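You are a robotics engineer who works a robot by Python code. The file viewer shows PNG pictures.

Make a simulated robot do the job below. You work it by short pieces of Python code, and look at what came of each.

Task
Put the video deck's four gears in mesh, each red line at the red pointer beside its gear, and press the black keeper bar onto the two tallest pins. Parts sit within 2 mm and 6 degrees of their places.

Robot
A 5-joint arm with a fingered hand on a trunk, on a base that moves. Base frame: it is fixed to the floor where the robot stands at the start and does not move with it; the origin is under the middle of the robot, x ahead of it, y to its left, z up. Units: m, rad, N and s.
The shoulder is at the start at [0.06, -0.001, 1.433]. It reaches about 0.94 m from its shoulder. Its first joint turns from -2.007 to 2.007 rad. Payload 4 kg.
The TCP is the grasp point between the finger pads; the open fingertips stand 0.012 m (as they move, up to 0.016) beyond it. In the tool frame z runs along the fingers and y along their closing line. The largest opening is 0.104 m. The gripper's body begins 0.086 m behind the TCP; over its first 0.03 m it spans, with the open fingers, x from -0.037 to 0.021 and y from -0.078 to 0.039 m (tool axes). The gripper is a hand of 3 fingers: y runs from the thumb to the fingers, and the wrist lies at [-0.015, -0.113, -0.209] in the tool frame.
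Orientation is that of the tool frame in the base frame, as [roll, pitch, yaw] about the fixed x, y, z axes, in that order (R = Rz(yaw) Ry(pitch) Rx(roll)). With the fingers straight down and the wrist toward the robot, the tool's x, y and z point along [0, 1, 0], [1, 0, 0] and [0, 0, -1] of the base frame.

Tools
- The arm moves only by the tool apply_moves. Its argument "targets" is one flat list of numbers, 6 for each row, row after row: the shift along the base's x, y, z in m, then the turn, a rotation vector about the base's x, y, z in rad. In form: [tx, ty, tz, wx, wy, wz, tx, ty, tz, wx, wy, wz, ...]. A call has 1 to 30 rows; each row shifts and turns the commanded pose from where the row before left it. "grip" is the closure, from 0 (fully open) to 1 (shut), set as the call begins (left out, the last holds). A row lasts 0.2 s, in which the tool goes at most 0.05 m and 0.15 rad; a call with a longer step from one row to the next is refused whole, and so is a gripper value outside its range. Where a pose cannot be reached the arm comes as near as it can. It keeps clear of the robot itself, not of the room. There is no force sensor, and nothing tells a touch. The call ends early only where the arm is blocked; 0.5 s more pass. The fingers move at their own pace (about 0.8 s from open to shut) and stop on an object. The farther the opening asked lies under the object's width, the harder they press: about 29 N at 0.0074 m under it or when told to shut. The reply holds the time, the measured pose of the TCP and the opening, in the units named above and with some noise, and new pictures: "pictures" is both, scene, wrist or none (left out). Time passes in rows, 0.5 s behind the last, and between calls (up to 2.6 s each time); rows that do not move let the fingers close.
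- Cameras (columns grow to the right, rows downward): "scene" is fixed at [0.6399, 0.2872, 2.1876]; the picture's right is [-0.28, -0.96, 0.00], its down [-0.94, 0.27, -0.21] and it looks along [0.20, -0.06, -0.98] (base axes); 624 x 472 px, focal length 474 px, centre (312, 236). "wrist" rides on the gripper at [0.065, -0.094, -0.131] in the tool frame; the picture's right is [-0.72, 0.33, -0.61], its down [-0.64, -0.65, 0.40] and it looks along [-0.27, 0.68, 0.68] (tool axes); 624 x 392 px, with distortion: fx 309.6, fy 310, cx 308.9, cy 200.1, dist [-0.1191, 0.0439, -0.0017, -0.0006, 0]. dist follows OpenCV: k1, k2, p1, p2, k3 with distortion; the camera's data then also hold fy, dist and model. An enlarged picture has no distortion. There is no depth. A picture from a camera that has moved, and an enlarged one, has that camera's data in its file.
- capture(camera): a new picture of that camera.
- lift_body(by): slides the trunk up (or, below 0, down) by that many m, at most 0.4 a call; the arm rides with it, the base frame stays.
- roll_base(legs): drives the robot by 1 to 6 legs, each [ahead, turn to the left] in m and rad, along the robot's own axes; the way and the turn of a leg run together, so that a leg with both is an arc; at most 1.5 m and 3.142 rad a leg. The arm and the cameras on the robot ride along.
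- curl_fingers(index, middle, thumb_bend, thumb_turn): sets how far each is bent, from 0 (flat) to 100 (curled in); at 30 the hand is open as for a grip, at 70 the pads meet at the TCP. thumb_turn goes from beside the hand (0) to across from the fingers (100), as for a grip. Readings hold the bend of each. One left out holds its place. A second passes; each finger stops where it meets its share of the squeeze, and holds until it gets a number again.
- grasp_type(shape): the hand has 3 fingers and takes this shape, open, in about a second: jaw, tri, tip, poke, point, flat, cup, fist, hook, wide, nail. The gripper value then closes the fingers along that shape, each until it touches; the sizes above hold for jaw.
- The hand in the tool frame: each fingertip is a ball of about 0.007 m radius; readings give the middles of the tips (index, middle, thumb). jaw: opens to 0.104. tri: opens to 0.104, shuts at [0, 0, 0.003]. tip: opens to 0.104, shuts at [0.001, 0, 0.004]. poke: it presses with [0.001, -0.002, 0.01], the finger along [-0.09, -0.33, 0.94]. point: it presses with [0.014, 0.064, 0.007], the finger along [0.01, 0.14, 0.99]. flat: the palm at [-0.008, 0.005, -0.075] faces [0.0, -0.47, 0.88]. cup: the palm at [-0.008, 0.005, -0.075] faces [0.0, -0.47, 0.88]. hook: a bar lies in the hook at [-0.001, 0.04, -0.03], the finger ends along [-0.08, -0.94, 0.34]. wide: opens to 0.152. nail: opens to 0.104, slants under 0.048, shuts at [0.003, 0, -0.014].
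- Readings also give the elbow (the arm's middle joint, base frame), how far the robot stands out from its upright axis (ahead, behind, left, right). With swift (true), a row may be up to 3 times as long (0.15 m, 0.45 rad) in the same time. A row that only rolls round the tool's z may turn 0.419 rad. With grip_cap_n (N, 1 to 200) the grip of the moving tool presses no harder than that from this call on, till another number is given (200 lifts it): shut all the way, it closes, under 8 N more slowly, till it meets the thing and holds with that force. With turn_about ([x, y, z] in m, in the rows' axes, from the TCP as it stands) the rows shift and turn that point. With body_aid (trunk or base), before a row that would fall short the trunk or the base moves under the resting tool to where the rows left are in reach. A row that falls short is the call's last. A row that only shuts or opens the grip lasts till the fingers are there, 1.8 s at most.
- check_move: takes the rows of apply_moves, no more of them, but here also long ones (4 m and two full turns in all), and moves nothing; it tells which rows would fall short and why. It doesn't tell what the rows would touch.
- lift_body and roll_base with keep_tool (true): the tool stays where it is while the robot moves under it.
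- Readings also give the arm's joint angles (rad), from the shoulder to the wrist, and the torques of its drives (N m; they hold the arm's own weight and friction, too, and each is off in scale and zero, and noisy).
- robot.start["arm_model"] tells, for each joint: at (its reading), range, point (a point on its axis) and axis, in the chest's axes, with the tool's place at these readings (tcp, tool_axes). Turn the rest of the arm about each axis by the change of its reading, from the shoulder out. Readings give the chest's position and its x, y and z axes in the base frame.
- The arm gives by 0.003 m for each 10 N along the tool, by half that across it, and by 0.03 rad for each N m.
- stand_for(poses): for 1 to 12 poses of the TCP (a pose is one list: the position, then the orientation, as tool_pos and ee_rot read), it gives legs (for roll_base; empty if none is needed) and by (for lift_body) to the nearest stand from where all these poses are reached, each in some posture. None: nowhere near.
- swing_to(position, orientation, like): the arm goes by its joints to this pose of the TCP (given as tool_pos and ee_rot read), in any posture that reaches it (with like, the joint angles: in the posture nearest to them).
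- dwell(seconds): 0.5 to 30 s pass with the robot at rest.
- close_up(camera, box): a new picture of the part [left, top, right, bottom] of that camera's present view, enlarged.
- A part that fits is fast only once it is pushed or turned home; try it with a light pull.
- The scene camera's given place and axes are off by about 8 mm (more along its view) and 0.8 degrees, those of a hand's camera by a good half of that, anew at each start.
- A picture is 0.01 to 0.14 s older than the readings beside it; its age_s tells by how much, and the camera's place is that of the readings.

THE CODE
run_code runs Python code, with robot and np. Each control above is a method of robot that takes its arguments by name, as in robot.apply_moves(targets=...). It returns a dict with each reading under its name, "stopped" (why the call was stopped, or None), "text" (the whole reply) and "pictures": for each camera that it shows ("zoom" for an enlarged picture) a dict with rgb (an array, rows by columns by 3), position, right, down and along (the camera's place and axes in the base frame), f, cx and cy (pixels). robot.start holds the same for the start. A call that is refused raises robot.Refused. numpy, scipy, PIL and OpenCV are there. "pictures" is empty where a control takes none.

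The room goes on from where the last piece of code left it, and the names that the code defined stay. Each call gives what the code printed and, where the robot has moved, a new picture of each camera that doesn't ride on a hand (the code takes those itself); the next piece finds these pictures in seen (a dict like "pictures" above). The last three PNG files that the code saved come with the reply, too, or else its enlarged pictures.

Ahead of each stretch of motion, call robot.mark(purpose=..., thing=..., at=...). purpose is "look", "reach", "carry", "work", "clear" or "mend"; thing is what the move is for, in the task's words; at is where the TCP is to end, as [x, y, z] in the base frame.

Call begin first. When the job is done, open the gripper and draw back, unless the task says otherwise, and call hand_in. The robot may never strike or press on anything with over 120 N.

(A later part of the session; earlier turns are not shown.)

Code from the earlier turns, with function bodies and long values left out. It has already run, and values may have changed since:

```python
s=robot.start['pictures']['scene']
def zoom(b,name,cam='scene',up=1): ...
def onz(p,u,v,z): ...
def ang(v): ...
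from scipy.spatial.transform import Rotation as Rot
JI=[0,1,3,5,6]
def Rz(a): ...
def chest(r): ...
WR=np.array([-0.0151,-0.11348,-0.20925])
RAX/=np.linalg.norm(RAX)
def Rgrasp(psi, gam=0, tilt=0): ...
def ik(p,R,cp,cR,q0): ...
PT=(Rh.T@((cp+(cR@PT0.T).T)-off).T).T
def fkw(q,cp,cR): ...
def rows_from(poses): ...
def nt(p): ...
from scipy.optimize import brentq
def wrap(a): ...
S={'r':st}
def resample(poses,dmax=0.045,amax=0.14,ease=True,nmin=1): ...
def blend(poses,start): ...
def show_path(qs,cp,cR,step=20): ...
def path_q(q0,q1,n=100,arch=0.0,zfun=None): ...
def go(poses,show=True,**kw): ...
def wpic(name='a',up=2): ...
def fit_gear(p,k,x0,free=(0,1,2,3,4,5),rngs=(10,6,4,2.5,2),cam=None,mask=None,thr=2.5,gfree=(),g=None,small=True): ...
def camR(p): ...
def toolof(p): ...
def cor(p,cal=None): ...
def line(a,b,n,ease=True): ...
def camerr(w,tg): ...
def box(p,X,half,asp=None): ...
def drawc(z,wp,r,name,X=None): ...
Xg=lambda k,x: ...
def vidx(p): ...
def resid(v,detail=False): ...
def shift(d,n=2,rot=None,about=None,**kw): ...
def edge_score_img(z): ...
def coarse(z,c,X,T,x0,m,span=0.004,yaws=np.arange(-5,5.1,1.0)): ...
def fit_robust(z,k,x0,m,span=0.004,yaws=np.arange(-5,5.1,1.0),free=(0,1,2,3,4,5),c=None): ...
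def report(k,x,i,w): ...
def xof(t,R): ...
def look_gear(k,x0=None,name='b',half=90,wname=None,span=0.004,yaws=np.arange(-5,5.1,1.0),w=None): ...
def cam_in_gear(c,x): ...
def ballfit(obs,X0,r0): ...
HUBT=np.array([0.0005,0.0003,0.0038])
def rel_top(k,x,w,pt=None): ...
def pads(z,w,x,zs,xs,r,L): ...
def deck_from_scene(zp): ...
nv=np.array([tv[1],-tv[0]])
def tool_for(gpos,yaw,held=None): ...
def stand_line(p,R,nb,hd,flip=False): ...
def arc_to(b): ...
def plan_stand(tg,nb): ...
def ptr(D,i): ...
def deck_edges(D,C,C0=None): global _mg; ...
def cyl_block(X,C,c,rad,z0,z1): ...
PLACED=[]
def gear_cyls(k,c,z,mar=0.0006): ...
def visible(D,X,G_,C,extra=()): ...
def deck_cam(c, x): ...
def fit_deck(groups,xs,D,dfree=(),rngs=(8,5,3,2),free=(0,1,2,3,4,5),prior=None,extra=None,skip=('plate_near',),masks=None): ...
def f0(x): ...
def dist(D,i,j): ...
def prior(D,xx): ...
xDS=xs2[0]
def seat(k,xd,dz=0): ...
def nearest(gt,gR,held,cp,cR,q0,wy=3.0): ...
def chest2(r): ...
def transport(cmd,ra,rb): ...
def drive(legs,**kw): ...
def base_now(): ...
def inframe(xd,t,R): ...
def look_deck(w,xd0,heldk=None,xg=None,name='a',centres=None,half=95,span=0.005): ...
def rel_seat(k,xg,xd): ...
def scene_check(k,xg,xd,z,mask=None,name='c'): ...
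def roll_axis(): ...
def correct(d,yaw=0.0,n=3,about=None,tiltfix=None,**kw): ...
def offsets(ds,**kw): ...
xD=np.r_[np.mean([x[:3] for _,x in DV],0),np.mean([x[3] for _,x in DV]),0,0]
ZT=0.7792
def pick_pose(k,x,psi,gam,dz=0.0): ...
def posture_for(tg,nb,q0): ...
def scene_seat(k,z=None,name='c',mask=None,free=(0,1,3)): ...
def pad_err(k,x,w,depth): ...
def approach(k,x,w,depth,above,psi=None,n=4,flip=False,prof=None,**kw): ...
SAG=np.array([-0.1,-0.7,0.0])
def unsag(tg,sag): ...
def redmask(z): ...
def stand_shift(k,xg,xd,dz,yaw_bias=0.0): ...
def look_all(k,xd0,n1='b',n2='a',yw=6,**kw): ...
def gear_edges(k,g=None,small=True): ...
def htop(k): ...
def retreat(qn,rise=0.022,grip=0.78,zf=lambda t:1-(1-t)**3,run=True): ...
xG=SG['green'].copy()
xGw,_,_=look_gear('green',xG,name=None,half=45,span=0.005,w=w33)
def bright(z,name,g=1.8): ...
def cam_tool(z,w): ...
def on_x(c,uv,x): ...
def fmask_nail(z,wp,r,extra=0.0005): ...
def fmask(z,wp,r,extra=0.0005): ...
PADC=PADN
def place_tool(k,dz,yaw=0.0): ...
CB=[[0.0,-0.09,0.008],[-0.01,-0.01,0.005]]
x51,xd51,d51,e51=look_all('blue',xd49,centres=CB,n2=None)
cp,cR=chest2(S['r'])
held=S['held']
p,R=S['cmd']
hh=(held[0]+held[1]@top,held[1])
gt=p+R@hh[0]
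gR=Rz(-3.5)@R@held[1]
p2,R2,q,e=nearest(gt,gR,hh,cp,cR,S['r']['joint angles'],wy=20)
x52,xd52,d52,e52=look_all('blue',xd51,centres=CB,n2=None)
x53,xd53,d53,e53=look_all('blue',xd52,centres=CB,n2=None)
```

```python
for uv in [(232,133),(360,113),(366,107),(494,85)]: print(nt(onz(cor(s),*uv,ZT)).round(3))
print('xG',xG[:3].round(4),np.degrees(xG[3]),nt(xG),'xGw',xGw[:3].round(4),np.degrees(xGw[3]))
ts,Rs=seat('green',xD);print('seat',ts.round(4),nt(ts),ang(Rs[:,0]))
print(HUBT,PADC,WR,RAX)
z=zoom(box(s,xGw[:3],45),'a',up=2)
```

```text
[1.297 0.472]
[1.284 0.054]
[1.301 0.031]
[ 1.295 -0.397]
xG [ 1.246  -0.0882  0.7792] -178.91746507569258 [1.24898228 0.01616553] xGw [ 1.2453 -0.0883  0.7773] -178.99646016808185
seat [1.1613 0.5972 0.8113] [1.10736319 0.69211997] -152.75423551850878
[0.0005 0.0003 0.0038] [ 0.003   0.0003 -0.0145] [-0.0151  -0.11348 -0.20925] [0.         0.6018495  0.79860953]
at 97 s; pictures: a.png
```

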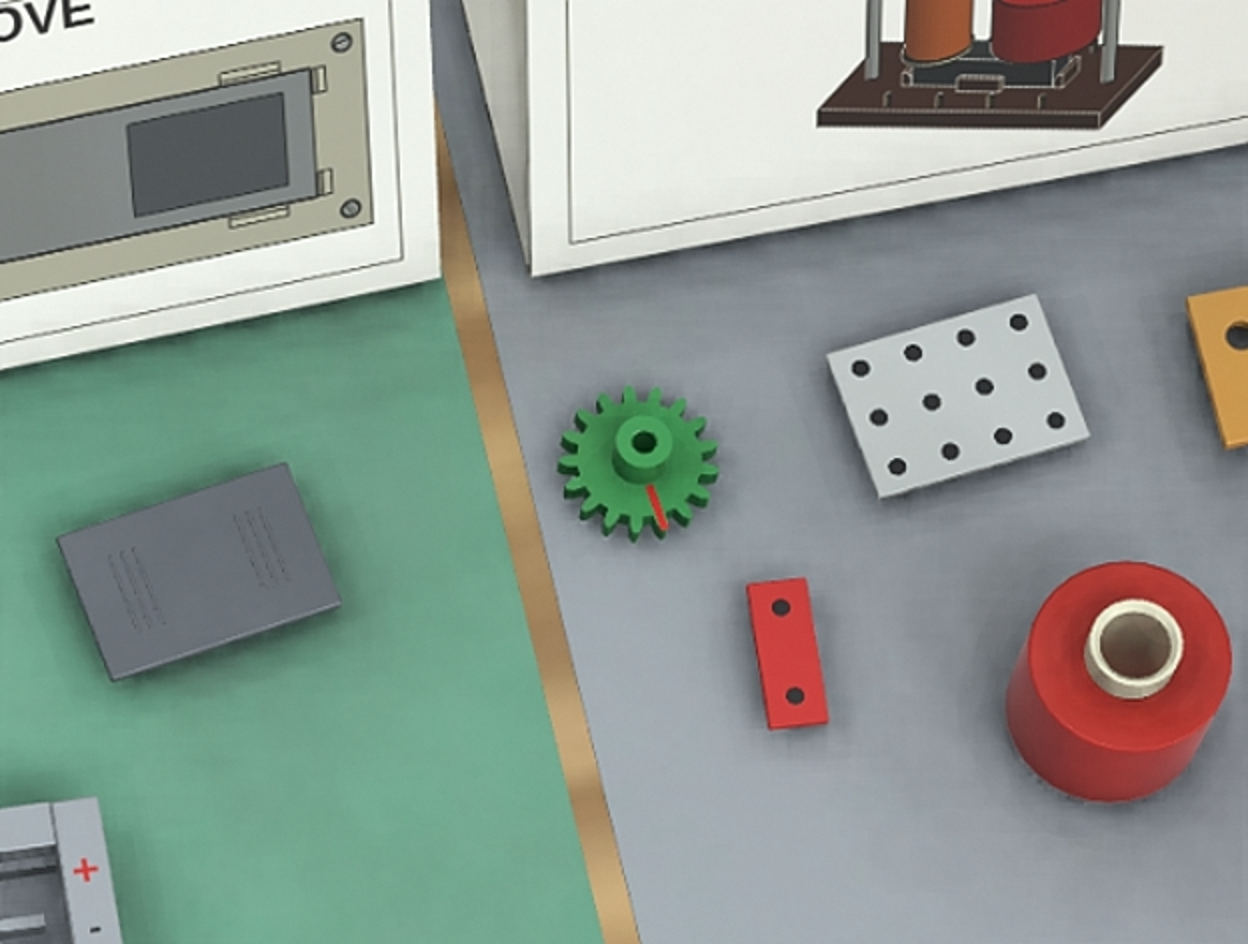

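```python
PLACED.append('blue') if 'blue' not in PLACED else None
def pick_nail(k,x,psi,gam,dz=0.0,dn=0.0):
    R=Rgrasp(psi,gam);return np.r_[x[:2]+dn*nv[:2],ZT+htop(k)+dz]-R@PADC,R
PSI_G=-26.0
tgG=pick_nail('green',xGw,PSI_G,0)
b,hd,leg,q,e=posture_for(tgG,0.62,[-1.2,1.2,0,1.2,0,0.0,0]);print('base',nt(b).round(3),hd,leg,q[JI].round(3),e)
# hover: same azimuth, drawn back along the arm and raised
u=np.r_[np.cos(np.radians(PSI_G)),np.sin(np.radians(PSI_G)),0]
hov=(tgG[0]-0.025*u+[0,0,0.068],tgG[1])
qn,e=ik(*hov,np.r_[b,chest(S['r'])[0][2]],Rz(hd),q);print(qn[JI].round(3),e)
poses=retreat(qn,rise=0.032)
print(robot.check_move(targets=rows_from(poses[:31]))['text'][:400])
for P in poses: print(np.r_[nt(P[0]),P[0][2]].round(3),'tip',np.r_[nt(P[0]+P[1]@PADC),(P[0]+P[1]@PADC)[2]].round(3),P[1][:,2].round(2))
```

```text
base [0.62  0.302] -98.83260482155875 [0.428057436837273, -0.12535448056820928] [-1.271  1.427  1.169 -0.1   -0.   ] 2.946204080772517e-07
[-1.271  1.196  1.445 -0.146 -0.   ] 2.7658343034941693e-07
tcp [1.104 0.738 0.844] wrist [1.22  0.767 1.05 ] elbow [0.962 0.725 1.293] cam [1.219 0.691 0.966] [-1.68  1.36  1.06  1.4   3.  ]
tcp [1.139 0.724 0.845] wrist [1.202 0.716 1.075] elbow [0.959 0.697 1.335] cam [1.246 0.682 0.976] [-1.6   1.24  1.26  1.06  2.4 ]
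tcp [1.175 0.701 0.846] wrist [1.187 0.669 1.082] elbow [0.955 0.67  1.353] cam [1.26  0.682 0.996] [-1.52  1.18  1.35  0.75  1.8 ]
tcp [1.209 0.661 0.846] wrist [1.177 0.625 1.08 ] elbow [0.953 0.643 1.357] cam [1.253 0.677 1.014] [-1.43  1.17  1.39  0.46  1.2 ]
tcp [1.237 0.602 0.846] wrist [1.165 0.581 1.073] elbow [0.95  0.616 1.356] cam [1.223 0.657 1.011] [-1.35  1.18  1.42  0.17  0.6 ]
tcp [1.257 0.528 0.847] wrist [1.143 0.541 1.056] elbow [0.947 0.59  1.349] cam [1.182 0.614 0.978] [-1.27  1.2   1.45 -0.15 -0.  ]
29
every row is in reach
fingertips at the last pose, as now bent (base frame): [[1.307, 0.424, 0.86], [1.291, 0.415, 0.905], [1.284, 0.429, 0.861]]
[1.104 0.738 0.812] tip [1.106 0.734 0.826] [-0.05  0.08 -1.  ]
[1.104 0.738 0.812] tip [1.106 0.734 0.826] [-0.05  0.08 -1.  ]
[1.104 0.738 0.812] tip [1.106 0.734 0.826] [-0.05  0.08 -1.  ]
[1.104 0.738 0.818] tip [1.106 0.734 0.832] [-0.05  0.08 -1.  ]
[1.104 0.738 0.844] tip [1.106 0.734 0.858] [-0.05  0.08 -1.  ]
[1.108 0.737 0.844] tip [1.11  0.732 0.858] [-0.02  0.13 -0.99]
[1.116 0.734 0.844] tip [1.117 0.728 0.858] [ 0.01  0.21 -0.98]
[1.123 0.731 0.845] tip [1.124 0.724 0.858] [ 0.04  0.28 -0.96]
[1.131 0.728 0.845] tip [1.132 0.72  0.858] [ 0.07  0.34 -0.94]
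[1.139 0.724 0.845] tip [1.14  0.716 0.857] [ 0.08  0.4  -0.91]
[1.146 0.72  0.845] tip [1.148 0.712 0.857] [ 0.09  0.46 -0.88]
[1.154 0.716 0.846] tip [1.156 0.707 0.857] [ 0.09  0.5  -0.86]
[1.162 0.71  0.846] tip [1.164 0.701 0.857] [ 0.08  0.54 -0.84]
[1.17  0.704 0.846] tip [1.172 0.695 0.857] [ 0.07  0.57 -0.82]
[1.178 0.698 0.846] tip [1.181 0.688 0.857] [ 0.06  0.59 -0.81]
[1.186 0.69  0.846] tip [1.189 0.681 0.857] [ 0.04  0.6  -0.8 ]
[1.193 0.681 0.846] tip [1.197 0.673 0.858] [ 0.01  0.6  -0.8 ]
[1.201 0.672 0.846] tip [1.205 0.664 0.858] [-0.01  0.59 -0.8 ]
[1.208 0.661 0.846] tip [1.212 0.654 0.858] [-0.03  0.58 -0.82]
[1.215 0.65  0.846] tip [1.219 0.643 0.859] [-0.05  0.55 -0.84]
[1.222 0.638 0.846] tip [1.226 0.632 0.859] [-0.06  0.51 -0.86]
[1.228 0.625 0.846] tip [1.232 0.62  0.86 ] [-0.07  0.46 -0.88]
[1.234 0.611 0.846] tip [1.238 0.607 0.86 ] [-0.08  0.41 -0.91]
[1.239 0.596 0.846] tip [1.243 0.593 0.861] [-0.08  0.34 -0.94]
[1.244 0.581 0.846] tip [1.247 0.579 0.861] [-0.07  0.27 -0.96]
[1.249 0.565 0.846] tip [1.251 0.565 0.861] [-0.05  0.19 -0.98]
[1.253 0.548 0.846] tip [1.255 0.549 0.861] [-0.03  0.11 -0.99]
[1.256 0.535 0.846] tip [1.257 0.537 0.861] [-0.01  0.04 -1.  ]
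[1.257 0.528 0.847] tip [1.258 0.531 0.861] [ 0.  0. -1.]
at 97 s; pictures: scene
```

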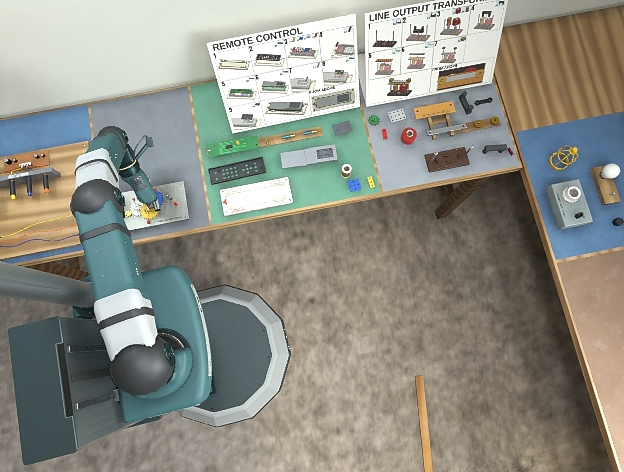

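```python
hov=(tgG[0]-0.042*u+[0,0,0.068],tgG[1])
qn,e=ik(*hov,np.r_[b,chest(S['r'])[0][2]],Rz(hd),q)
poses=retreat(qn,rise=0.032)
robot.mark(purpose='clear',thing='blue gear',at=[float(v) for v in poses[-1][0]])
r=go(poses,grip=0.79)
if not r['stopped']:
    robot.mark(purpose='reach',thing='green gear',at=[float(v) for v in hov[0]])
    b,hd,leg=plan_stand(tgG,0.62);print(leg)
    r=drive([leg])
    w55=wpic('a')
for k in PLACED: scene_seat(k,name=None)
z=zoom(box(s,xDS[:3]+[0,-0.04,0.01],40),'c',up=2)
```

```text
tcp [1.104 0.738 0.844] wrist [1.22  0.767 1.05 ] elbow [0.962 0.725 1.293] cam [1.219 0.691 0.966] [-1.68  1.36  1.06  1.4   3.  ]
tcp [1.136 0.724 0.845] wrist [1.198 0.716 1.075] elbow [0.958 0.697 1.338] cam [1.242 0.682 0.976] [-1.6   1.23  1.27  1.05  2.4 ]
tcp [1.168 0.701 0.846] wrist [1.181 0.669 1.082] elbow [0.954 0.67  1.358] cam [1.254 0.682 0.996] [-1.52  1.17  1.39  0.73  1.8 ]
tcp [1.198 0.661 0.846] wrist [1.167 0.625 1.08 ] elbow [0.951 0.643 1.363] cam [1.243 0.678 1.014] [-1.43  1.15  1.44  0.43  1.2 ]
tcp [1.224 0.604 0.846] wrist [1.151 0.583 1.073] elbow [0.948 0.617 1.364] cam [1.21  0.659 1.011] [-1.35  1.15  1.48  0.13  0.6 ]
tcp [1.241 0.532 0.846] wrist [1.127 0.545 1.056] elbow [0.944 0.59  1.358] cam [1.165 0.618 0.978] [-1.27  1.17  1.52 -0.19 -0.  ]
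29
t 104.1 pos [1.2807 0.4268 0.8464] err mm [-0.1  0.3 -0.1] rot err deg [-0.48 -0.36  0.5 ] w 0.0213
  q [-1.272, 1.175, 0.0, 1.522, 0.0, -0.209, -0.01] tq [0.23, -28.31, 0.08, -5.03, -0.12, -0.54, 0.0] tips [[0.002, 0.0172, -0.0142], [-0.0091, -0.003, -0.0478], [0.0023, -0.0196, -0.0143]] [72.0, 93.0, 50.0, 100.0]
[0.42805743694856296, -0.12535445906371034]
t 106.8 base [0.6439 0.2451] -98.92 nt [0.6212 0.298 ] stopped None tool [1.2058, -0.0764, 0.8452] cmd [ 1.2064 -0.0769  0.8465] chest z [0.0004, 0.001, 1.0]
white scene vs seat mm [ 0.23 -0.11  0.  ] yaw 2.1 0.25 306
yel scene vs seat mm [-0.  -0.1  0. ] yaw -2.47 0.28 331
blue scene vs seat mm [-0.32 -0.06  0.  ] yaw -0.31 0.26 290
at 107 s; pictures: scene, a.png, c.png
```

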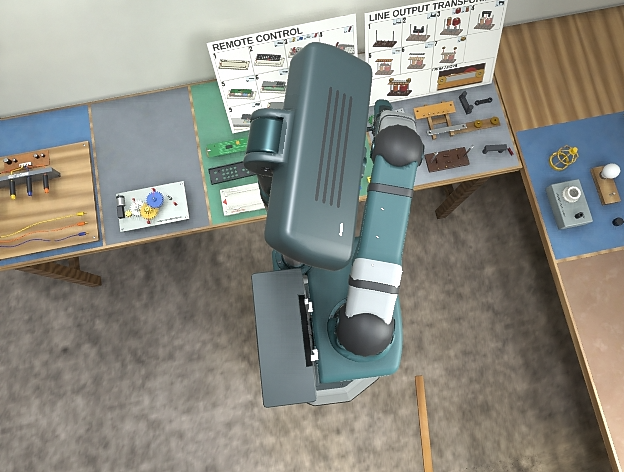

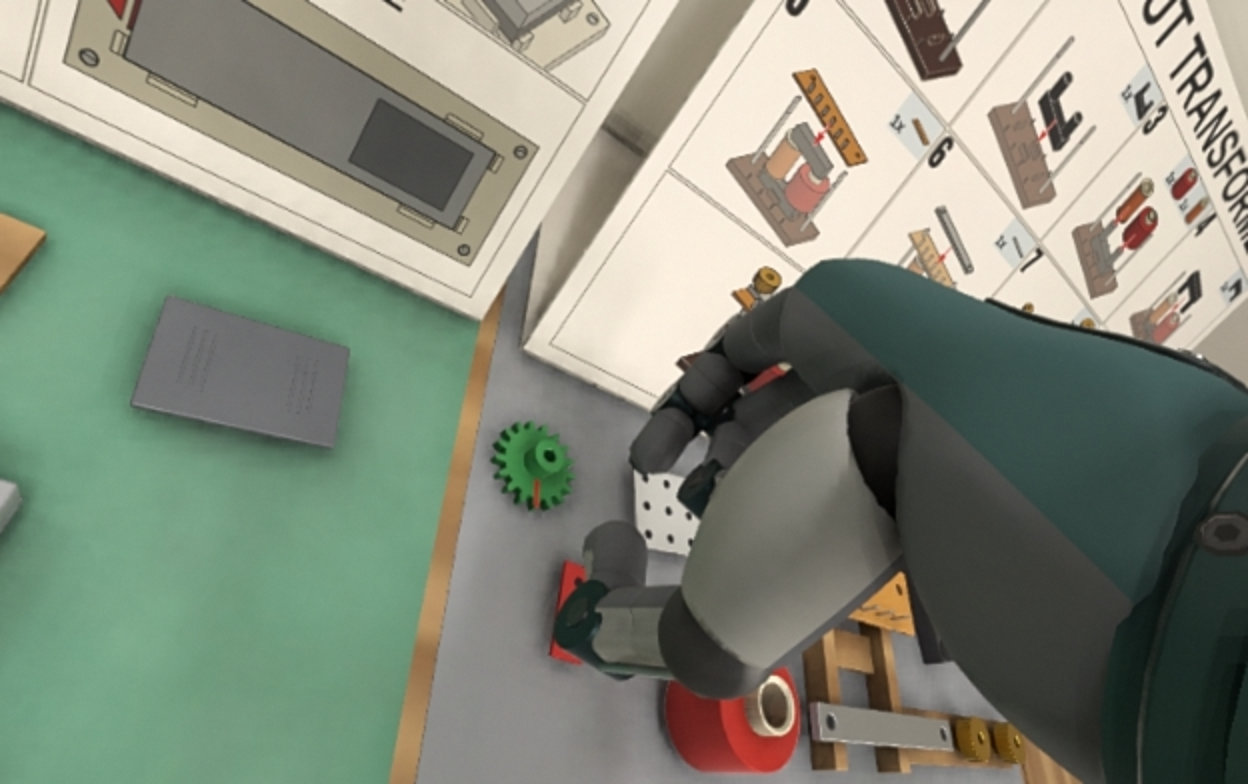

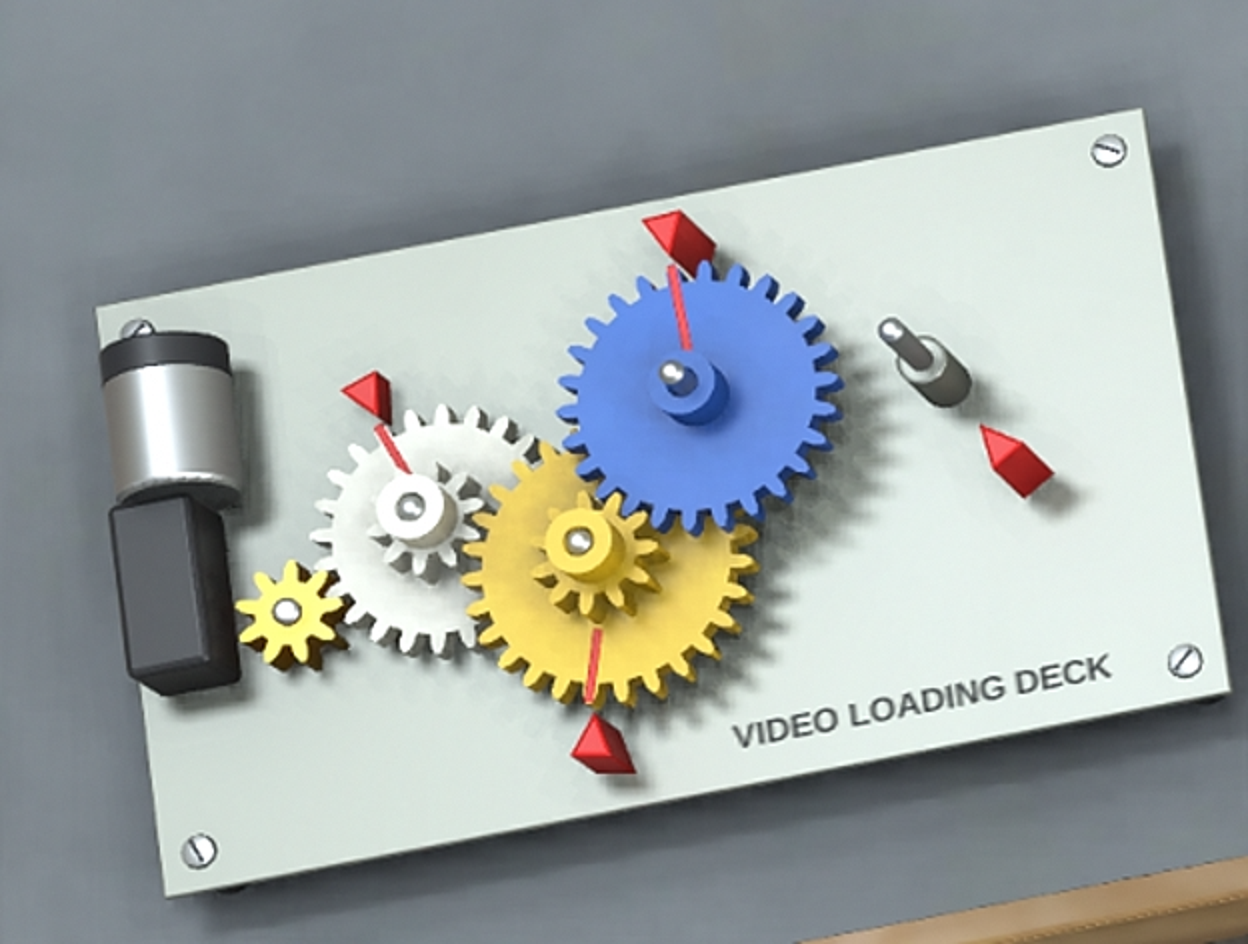

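```python
x55,w55,z55=look_gear('green',x0=xGw,name='b',half=45,w=w55,span=0.006,yaws=np.arange(-3,3.1,1.0))
m=fmask(z55,w55,S['r'])
x55b,i=fit_gear(z55,'green',np.r_[x55[:4],0,0],free=(0,1,2,3),rngs=(3,2,1.5),cam=cor(z55),mask=m);print(x55b[:3].round(4),np.degrees(x55b[3]),i['med'],i['n'])
print((pad_err('green',x55b,w55,0)*1e3).round(1))
```

```text
green pos [ 1.2463 -0.0865  0.7778] yaw -178.84 tilt [0.08 0.02] fit 0.22 227
  hub top in tool [ 7.98 42.   52.94] axis [-0.0083  0.0095 -0.9999] red -116.78 world rel to HUBT [ 41.06 -11.79 -48.84]
[ 1.2464 -0.0866  0.7777] -178.8565741974676 0.2312464851961512 227
[ 40.1 -14.3 -67.2]
at 107 s; pictures: b.png
```

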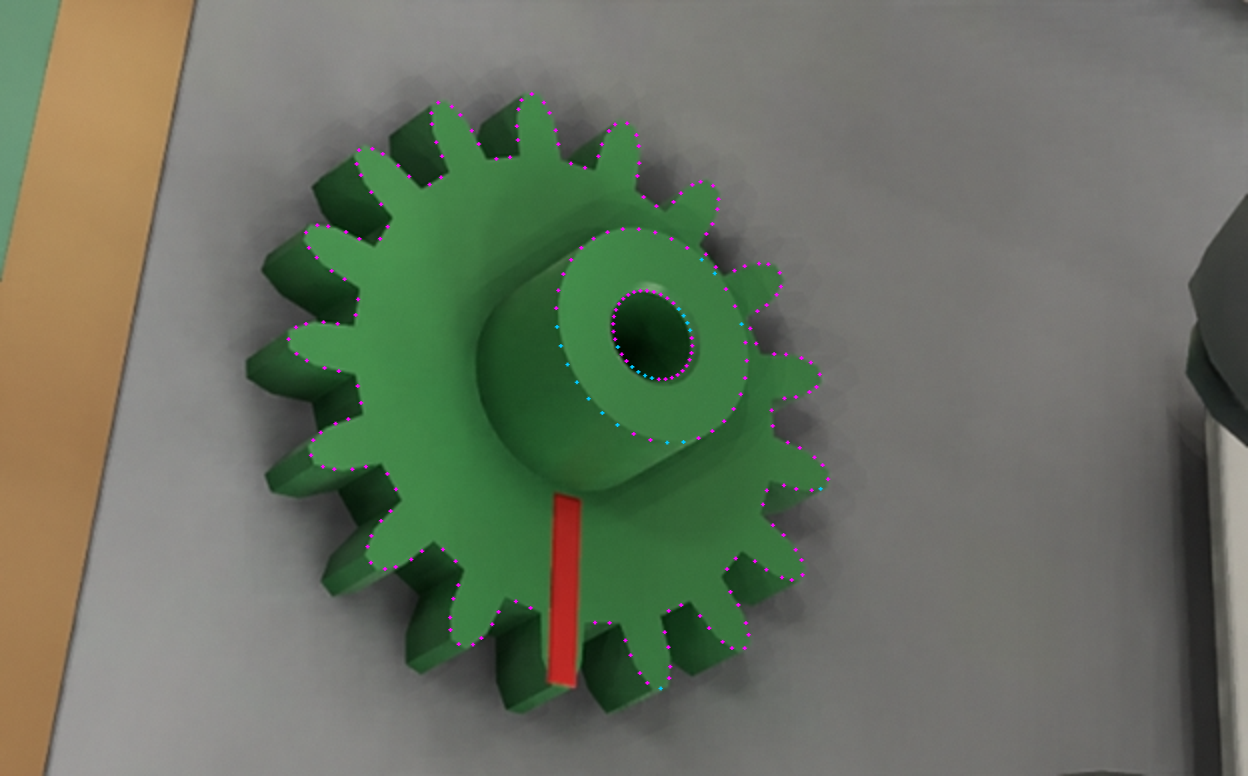

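```python
def approach2(k,x,w,depth,above,psi=None,n=5,**kw):
    d=pad_err(k,x,w,depth)+[0,0,above];p,R=S['cmd'];tgt=p+R@PADC+d
    cp,cR=chest2(S['r']);Ra=toolof(w)[1];psi_c=ang(R[:,1])+(0 if psi is None else wrap(psi-ang(Ra[:,1])))
    def mis(g):
        R2=Rgrasp(psi_c,g);w_=tgt-R2@PADC+R2@WR;return wrap(ang(w_[:2]-(cp+cR@PT[1])[:2])-ang(R2@RAX))
    g=brentq(mis,-35,35);R2=Rgrasp(psi_c,g);p2=tgt-R2@PADC;print('  move',(d*1e3).round(2),'lean',round(g,2),'psi',round(psi_c,2))
    rv=Rot.from_matrix(R2@R.T).as_rotvec();out=[]
    for t in np.linspace(0,1,n+1):
        sm=lambda t:(1-np.cos(np.pi*min(t,1)))/2
        a=sm(t/0.8);b_=sm(t);out.append((p+(p2-p)*[a,a,b_],Rot.from_rotvec(rv*a).as_matrix()@R))
    return go(out,**kw)
robot.mark(purpose='reach',thing='green gear',at=[1.244,-0.087,0.778])
r=approach2('green',x55b,w55,0,0.005,n=6)
x56,w56,z56=look_gear('green',x0=x55b,name='b',half=70,wname='a',span=0.004,yaws=np.arange(-3,3.1,1.0))
print((pad_err('green',x56,w56,0)*1e3).round(2))
```

```text
move [ 40.11 -14.28 -62.22] lean 0.3 psi -26.09
t 108.5 pos [ 1.2453 -0.0913  0.7831] err mm [-1.2 -0.2 -1.2] rot err deg [-0.48 -0.19  0.55] w 0.0213
  q [-1.279, 1.419, 0.0, 1.18, 0.0, -0.112, -0.003] tq [0.26, -30.83, -0.09, -5.26, -0.05, -0.62, -0.04] tips [[0.002, 0.0172, -0.0142], [-0.0091, -0.003, -0.0478], [0.0023, -0.0196, -0.0143]] [72.0, 93.0, 50.0, 100.0]
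green pos [ 1.2471 -0.0865  0.7793] yaw -178.85 tilt [-0.   -0.25] fit 0.25 174
  hub top in tool [ 4.14  0.68 -9.95] axis [-0.0043  0.0037 -1.    ] red -116.66 world rel to HUBT [ 1.83  3.2  13.74]
[ 0.86  0.84 -4.55]
at 108 s; pictures: scene, a.png, b.png
```

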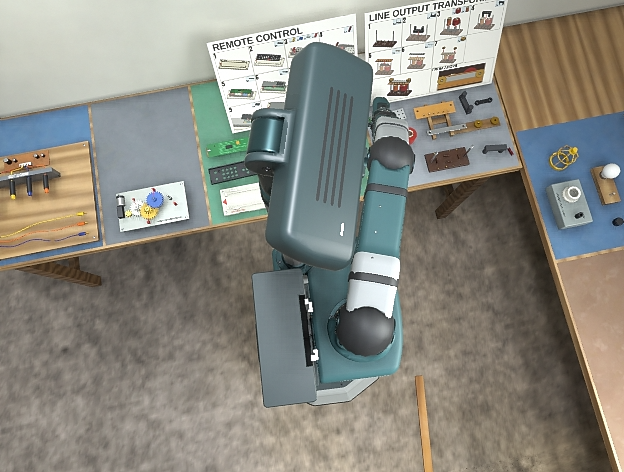

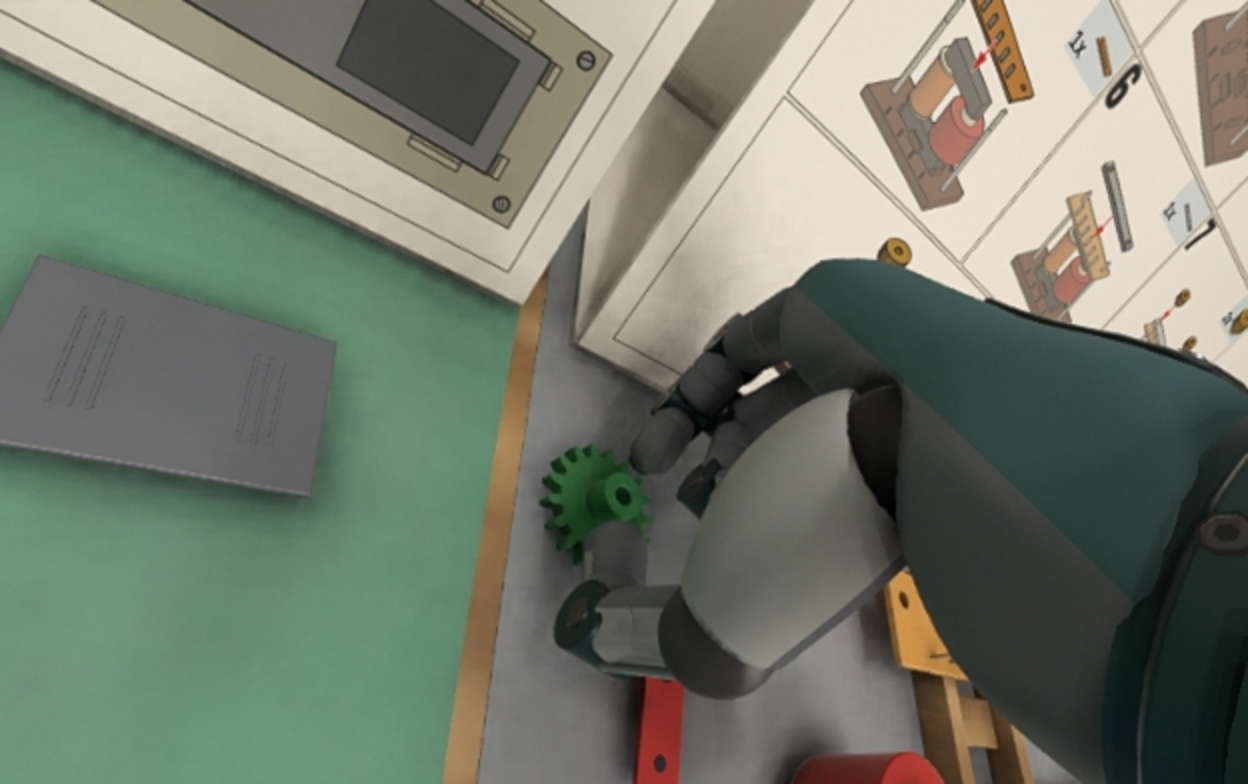

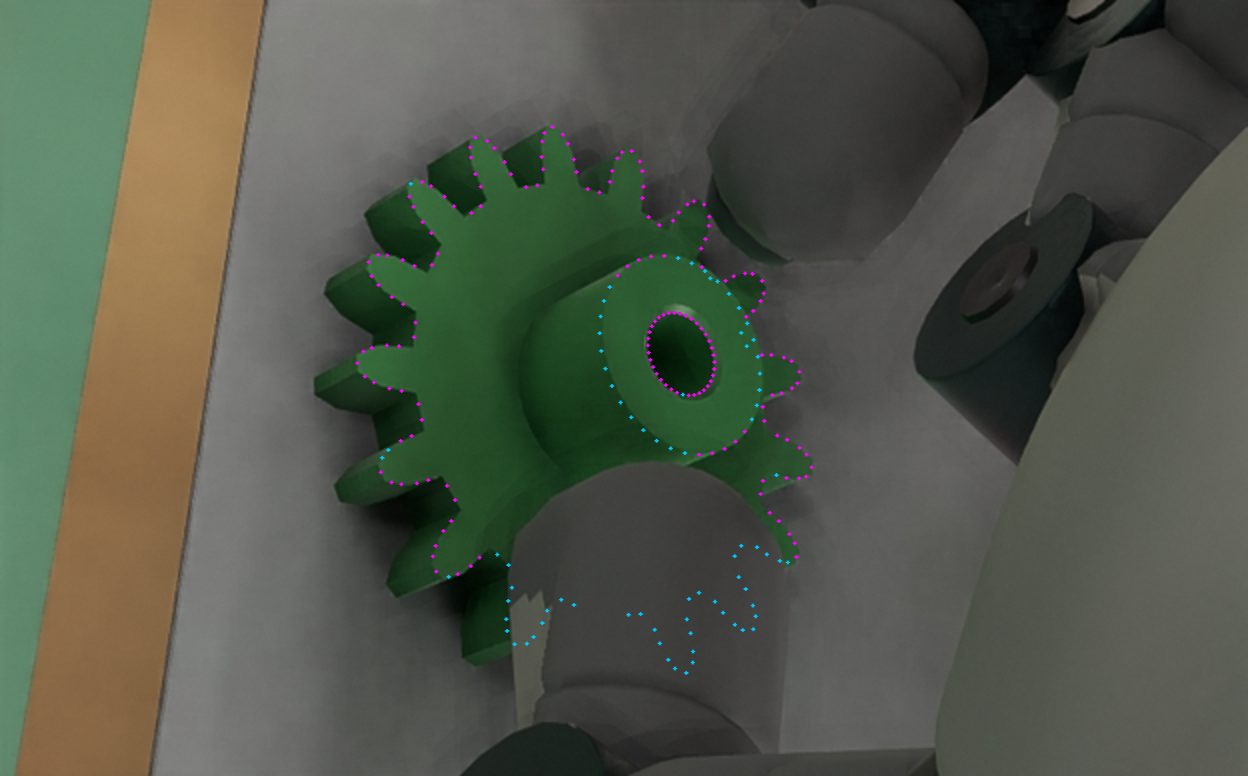

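```python
r=offsets([[0.8,0.5,-1.2],[1.4,0.8,-2.8],[1.4,0.8,-4.0]])
x57,w57,z57=look_gear('green',x0=x56,name='b',half=70,wname=None,span=0.004,yaws=np.arange(-3,3.1,1.0))
print((pad_err('green',x57,w57,0)*1e3).round(2))
```

```text
t 109.6 pos [ 1.2455 -0.0908  0.7784] err mm [-2.4 -0.5 -1.9] rot err deg [-0.48 -0.19  0.55] w 0.0213
  q [-1.281, 1.431, 0.0, 1.164, 0.0, -0.106, -0.002] tq [0.47, -29.88, 0.41, -5.63, -0.07, -0.57, -0.07] tips [[0.002, 0.0172, -0.0142], [-0.0091, -0.003, -0.0478], [0.0023, -0.0196, -0.0143]] [72.0, 93.0, 50.0, 100.0]
green pos [ 1.2473 -0.0879  0.7784] yaw -178.83 tilt [-0.26 -0.24] fit 0.25 156
  hub top in tool [  2.13   0.43 -13.35] axis [-0.0007  0.0012 -1.    ] red -116.56 world rel to HUBT [ 0.73  1.51 17.14]
[-0.25 -0.85 -1.15]
at 110 s; pictures: scene, b.png
```

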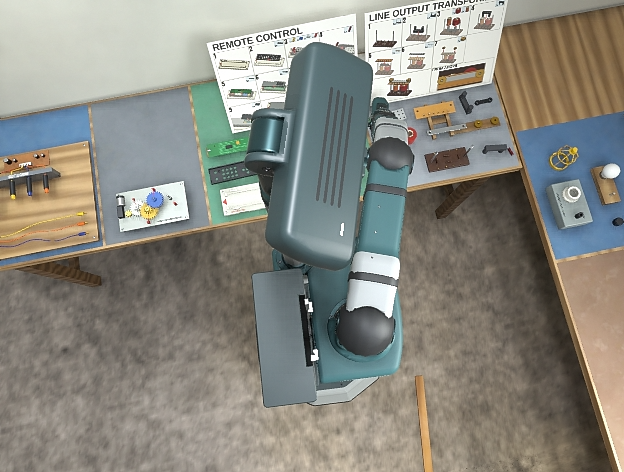

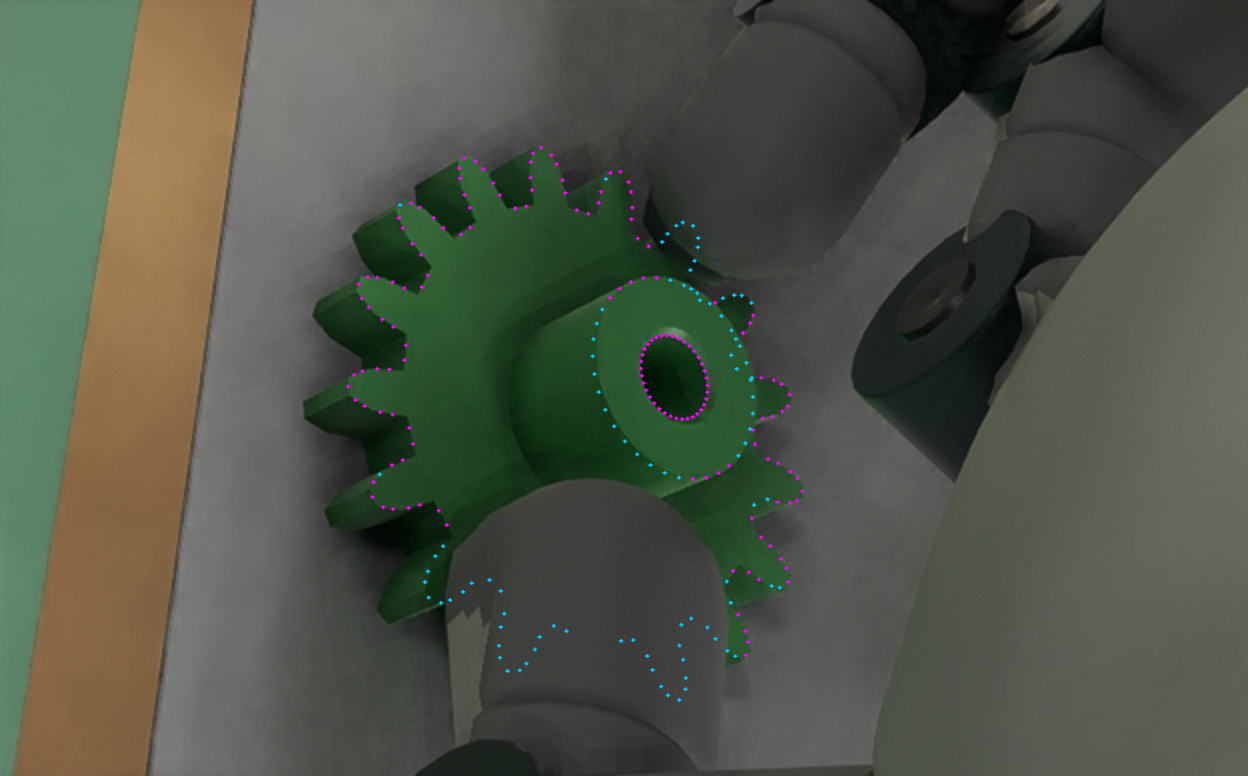

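```python
r=offsets([[0.2,-0.1,-1.1],[0.2,-0.1,-1.5],[0.2,-0.1,-1.5],[0.2,-0.1,-1.5]],grip=1.0,grip_cap_n=7)
x58,w58,z58=look_gear('green',x0=x57,name='b',half=70,wname=None,span=0.004,yaws=np.arange(-5,5.1,1.0))
```

```text
t 110.8 pos [ 1.2461 -0.091   0.7789] err mm [-2.  -0.6  0.1] rot err deg [-0.43 -0.21  0.55] w 0.0096
  q [-1.281, 1.436, 0.0, 1.161, 0.0, -0.106, -0.002] tq [-0.03, -29.94, 0.28, -5.56, -0.12, -0.65, -0.06] tips [[0.0044, 0.008, -0.0141], [-0.0082, -0.0034, -0.0481], [0.0024, -0.0159, -0.0158]] [75.0, 94.0, 50.0, 100.0]
green pos [ 1.2441 -0.0846  0.7771] yaw -178.75 tilt [0.04 0.23] fit 0.17 97
  hub top in tool [  3.54  -3.43 -14.82] axis [-0.0008  0.0111 -0.9999] red -116.74 world rel to HUBT [-2.16  4.44 18.58]
at 111 s; pictures: scene, b.png
```

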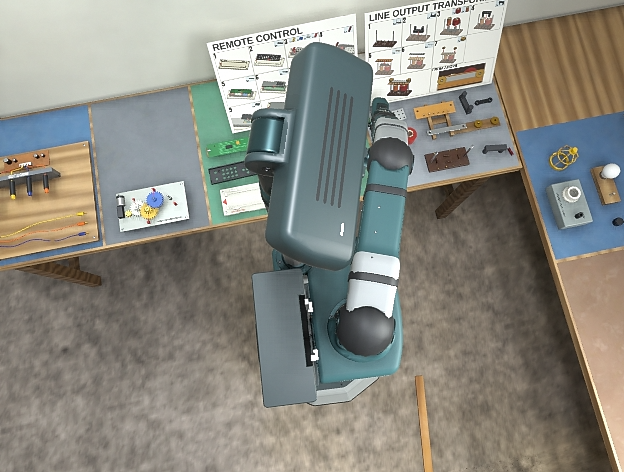

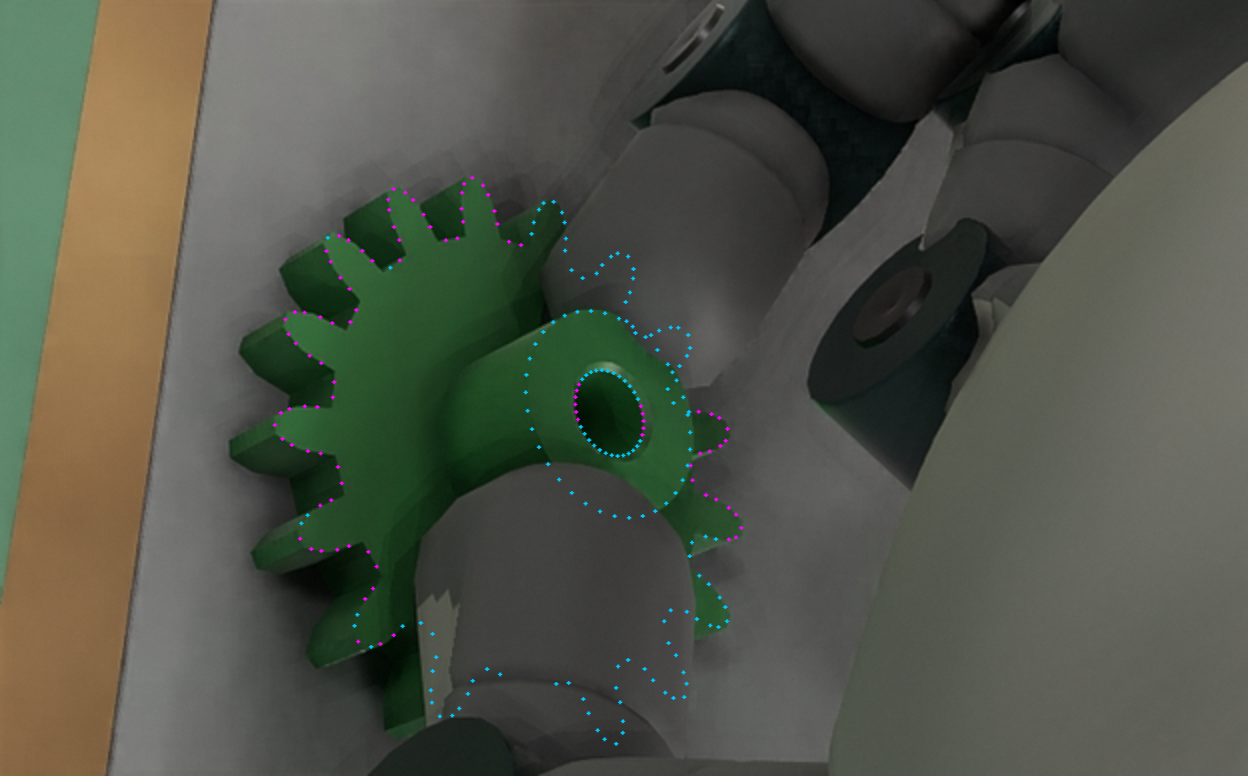

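```python
robot.mark(purpose='carry',thing='green gear',at=[1.246,-0.091,0.797])
r=offsets([[0,0,4],[0,0,11],[0,0,18]])
x59,w59,z59=look_gear('green',name='b',half=70,wname=None,span=0.004,yaws=np.arange(-5,5.1,1.0))
```

```text
t 111.9 pos [ 1.2459 -0.0917  0.7962] err mm [-2.2 -1.3 -0.6] rot err deg [-0.48 -0.19  0.55] w 0.008
  q [-1.281, 1.386, 0.0, 1.206, 0.0, -0.103, -0.002] tq [-0.06, -30.56, 0.5, -4.87, -0.11, -0.47, 0.0] tips [[0.0044, 0.008, -0.0141], [-0.0079, -0.004, -0.0527], [0.0025, -0.0159, -0.0154]] [75.0, 97.0, 50.0, 100.0]
green pos [ 1.2456 -0.0858  0.7975] yaw -176.29 tilt [-0.32  1.02] fit 0.19 102
  hub top in tool [  4.37  -2.42 -14.41] axis [ 0.0106  0.0224 -0.9997] red -119.24 world rel to HUBT [-0.91  4.77 18.18]
at 112 s; pictures: scene, b.png
```

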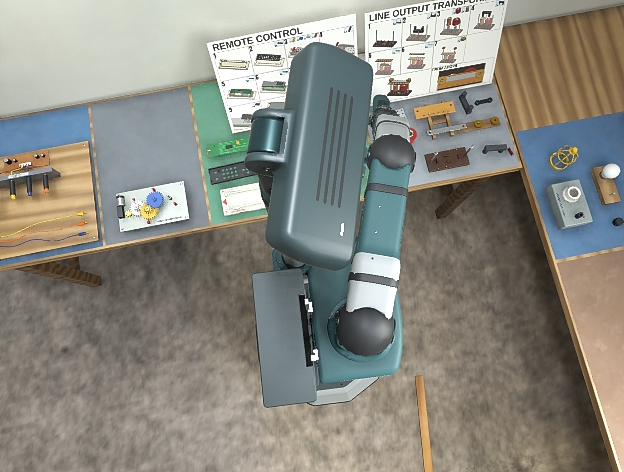

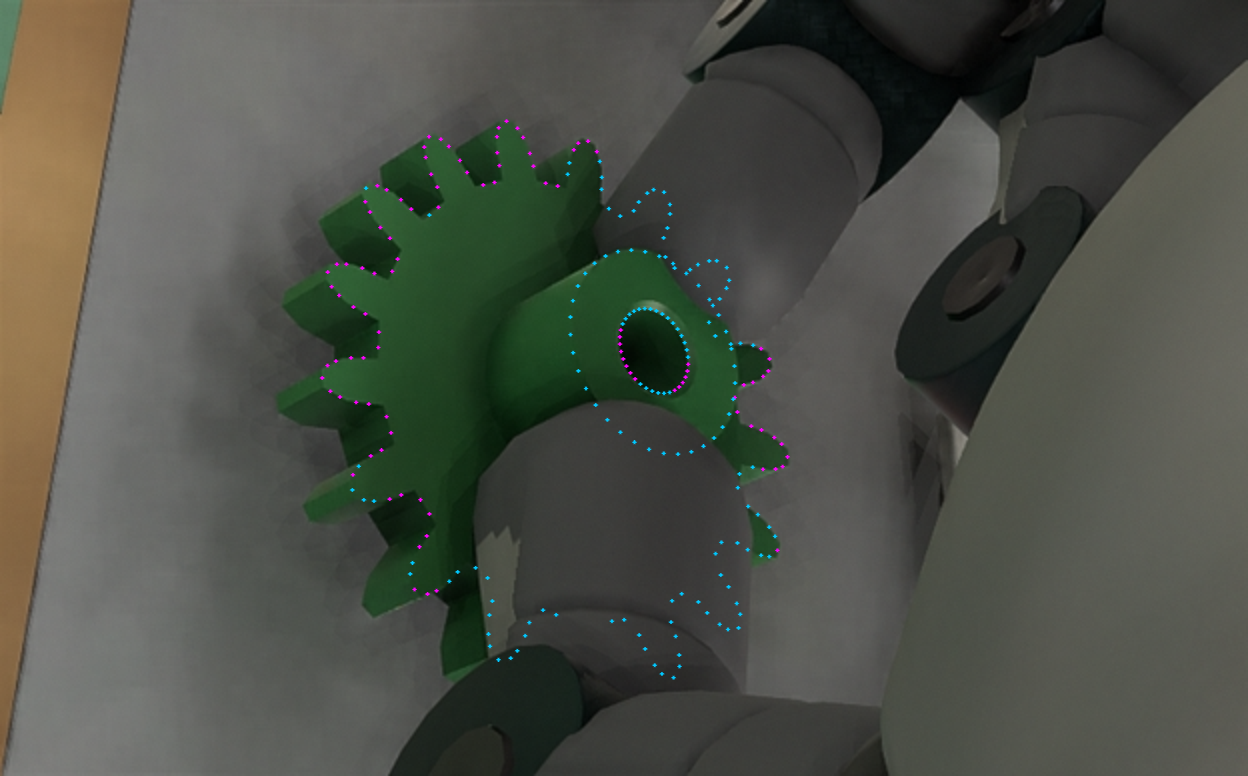

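```python
x60,w60,z60=look_gear('green',name=None,half=70,wname=None,span=0.003,yaws=np.arange(-3,3.1,1.0))
YG=0.45
tgP=unsag(place_tool('green',0.036,YG),SAG)
b,hd,leg,q,e=posture_for(tgP,0.625,S['r']['joint angles']);print('base',nt(b).round(3),hd,leg,q[JI].round(3),e)
cp,cR=chest2(S['r']);q0,_=ik(*S['cmd'],cp,cR,S['r']['joint angles'])
qs=path_q(q0,q,zfun=lambda t:1-(1-t)**3);show_path(qs,cp,cR,10)
poses=resample(blend([fkw(q_,cp,cR) for q_ in qs],S['cmd']),0.035,0.10);print(len(poses))
```

```text
green pos [ 1.2456 -0.0858  0.7975] yaw -176.26 tilt [-0.32  0.99] fit 0.18 107
  hub top in tool [  4.36  -2.44 -14.43] axis [ 0.0102  0.0219 -0.9997] red -119.26 world rel to HUBT [-0.93  4.77 18.19]
base [0.625 0.697] -92.29361383628908 [-0.40120860002906866, 0.11610806561117994] [-1.599  1.015  2.059 -0.588  0.019] 1.9090900956816877e-06
tcp [1.251 0.014 0.797] wrist [1.139 0.04  1.006] elbow [0.934 0.117 1.287] cam [1.187 0.108 0.928] [-1.28  1.38  1.2  -0.09  0.01]
tcp [1.24 0.04 0.81] wrist [1.127 0.062 1.019] elbow [0.934 0.128 1.312] cam [1.173 0.132 0.942] [-1.31  1.3   1.33 -0.14  0.01]
tcp [1.228 0.066 0.821] wrist [1.114 0.084 1.03 ] elbow [0.934 0.139 1.333] cam [1.157 0.155 0.952] [-1.35  1.24  1.45 -0.2   0.01]
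tcp [1.215 0.09  0.83 ] wrist [1.1   0.105 1.038] elbow [0.933 0.151 1.35 ] cam [1.141 0.177 0.961] [-1.38  1.19  1.55 -0.24  0.01]
tcp [1.201 0.113 0.836] wrist [1.086 0.125 1.045] elbow [0.931 0.162 1.364] cam [1.125 0.198 0.967] [-1.41  1.15  1.64 -0.29  0.02]
tcp [1.186 0.136 0.84 ] wrist [1.07  0.143 1.049] elbow [0.93  0.172 1.375] cam [1.107 0.218 0.972] [-1.44  1.11  1.72 -0.34  0.02]
tcp [1.17  0.157 0.843] wrist [1.054 0.161 1.052] elbow [0.928 0.183 1.385] cam [1.089 0.237 0.975] [-1.47  1.08  1.8  -0.39  0.02]
tcp [1.154 0.177 0.845] wrist [1.037 0.178 1.054] elbow [0.926 0.193 1.392] cam [1.07  0.255 0.976] [-1.5   1.06  1.87 -0.44  0.02]
tcp [1.136 0.196 0.846] wrist [1.02  0.193 1.054] elbow [0.925 0.203 1.398] cam [1.05  0.271 0.977] [-1.54  1.04  1.93 -0.49  0.02]
tcp [1.119 0.214 0.847] wrist [1.002 0.207 1.055] elbow [0.924 0.213 1.403] cam [1.03  0.286 0.978] [-1.57  1.03  2.   -0.54  0.02]
tcp [1.1   0.231 0.847] wrist [0.984 0.22  1.055] elbow [0.923 0.223 1.406] cam [1.009 0.3   0.978] [-1.6   1.02  2.06 -0.59  0.02]
11
at 112 s; pictures: 405_zoom.png
```

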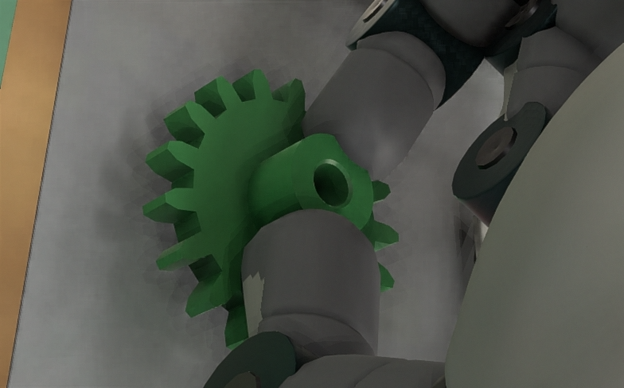

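```python
robot.mark(purpose='carry',thing='green gear',at=[float(v) for v in tgP[0]])
r=go(poses)
x61,w61,z61=look_gear('green',name=None,half=70,wname=None,span=0.003,yaws=np.arange(-5,5.1,1.0))
tgP=unsag(place_tool('green',0.036,YG),SAG)
b,hd,leg,q,e=posture_for(tgP,0.625,S['r']['joint angles']);print('base',nt(b).round(3),hd,leg,q[JI].round(3),e)
if abs(np.linalg.norm(S['held'][0]-[0.004,-0.0027,-0.0006]))<0.003:
    r=drive([leg])
    x62,w62,z62=look_gear('green',name='b',half=70,wname='a',span=0.003,yaws=np.arange(-5,5.1,1.0))
```

```text
t 114.4 pos [1.1158 0.1392 0.8457] err mm [ 0.2  0.9 -1. ] rot err deg [-0.28 -0.48  0.55] w 0.0091
  q [-1.599, 1.026, 0.0, 2.059, 0.0, -0.607, 0.01] tq [-0.27, -23.11, 0.41, -1.92, -0.05, -0.61, -0.04] tips [[0.0044, 0.008, -0.0141], [-0.0075, -0.003, -0.0541], [0.0019, -0.0159, -0.0146]] [75.0, 98.0, 50.0, 100.0]
green pos [1.1119 0.1457 0.8476] yaw -157.79 tilt [0.78 0.4 ] fit 0.19 108
  hub top in tool [  4.7   -2.75 -14.86] axis [-0.0075  0.0257 -0.9996] red -120.1 world rel to HUBT [-2.77  4.53 18.62]
base [0.625 0.716] -92.25231013135442 [-0.41972398055109195, 0.11682894092307584] [-1.56   1.016  2.064 -0.597 -0.01 ] 1.0909939179706234e-06
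t 116.8 base [0.6802 0.656 ] -92.05 nt [0.623  0.7105] stopped None tool [1.1641, 0.6064, 0.8463] cmd [1.1634 0.608  0.8467] chest z [0.0004, 0.0019, 1.0]
green pos [1.1598 0.6125 0.8484] yaw -150.71 tilt [0.65 0.45] fit 0.19 111
  hub top in tool [  4.73  -2.78 -14.91] axis [-0.009   0.0265 -0.9996] red -120.17 world rel to HUBT [-3.36  4.24 18.66]
at 117 s; pictures: scene, a.png, b.png
```

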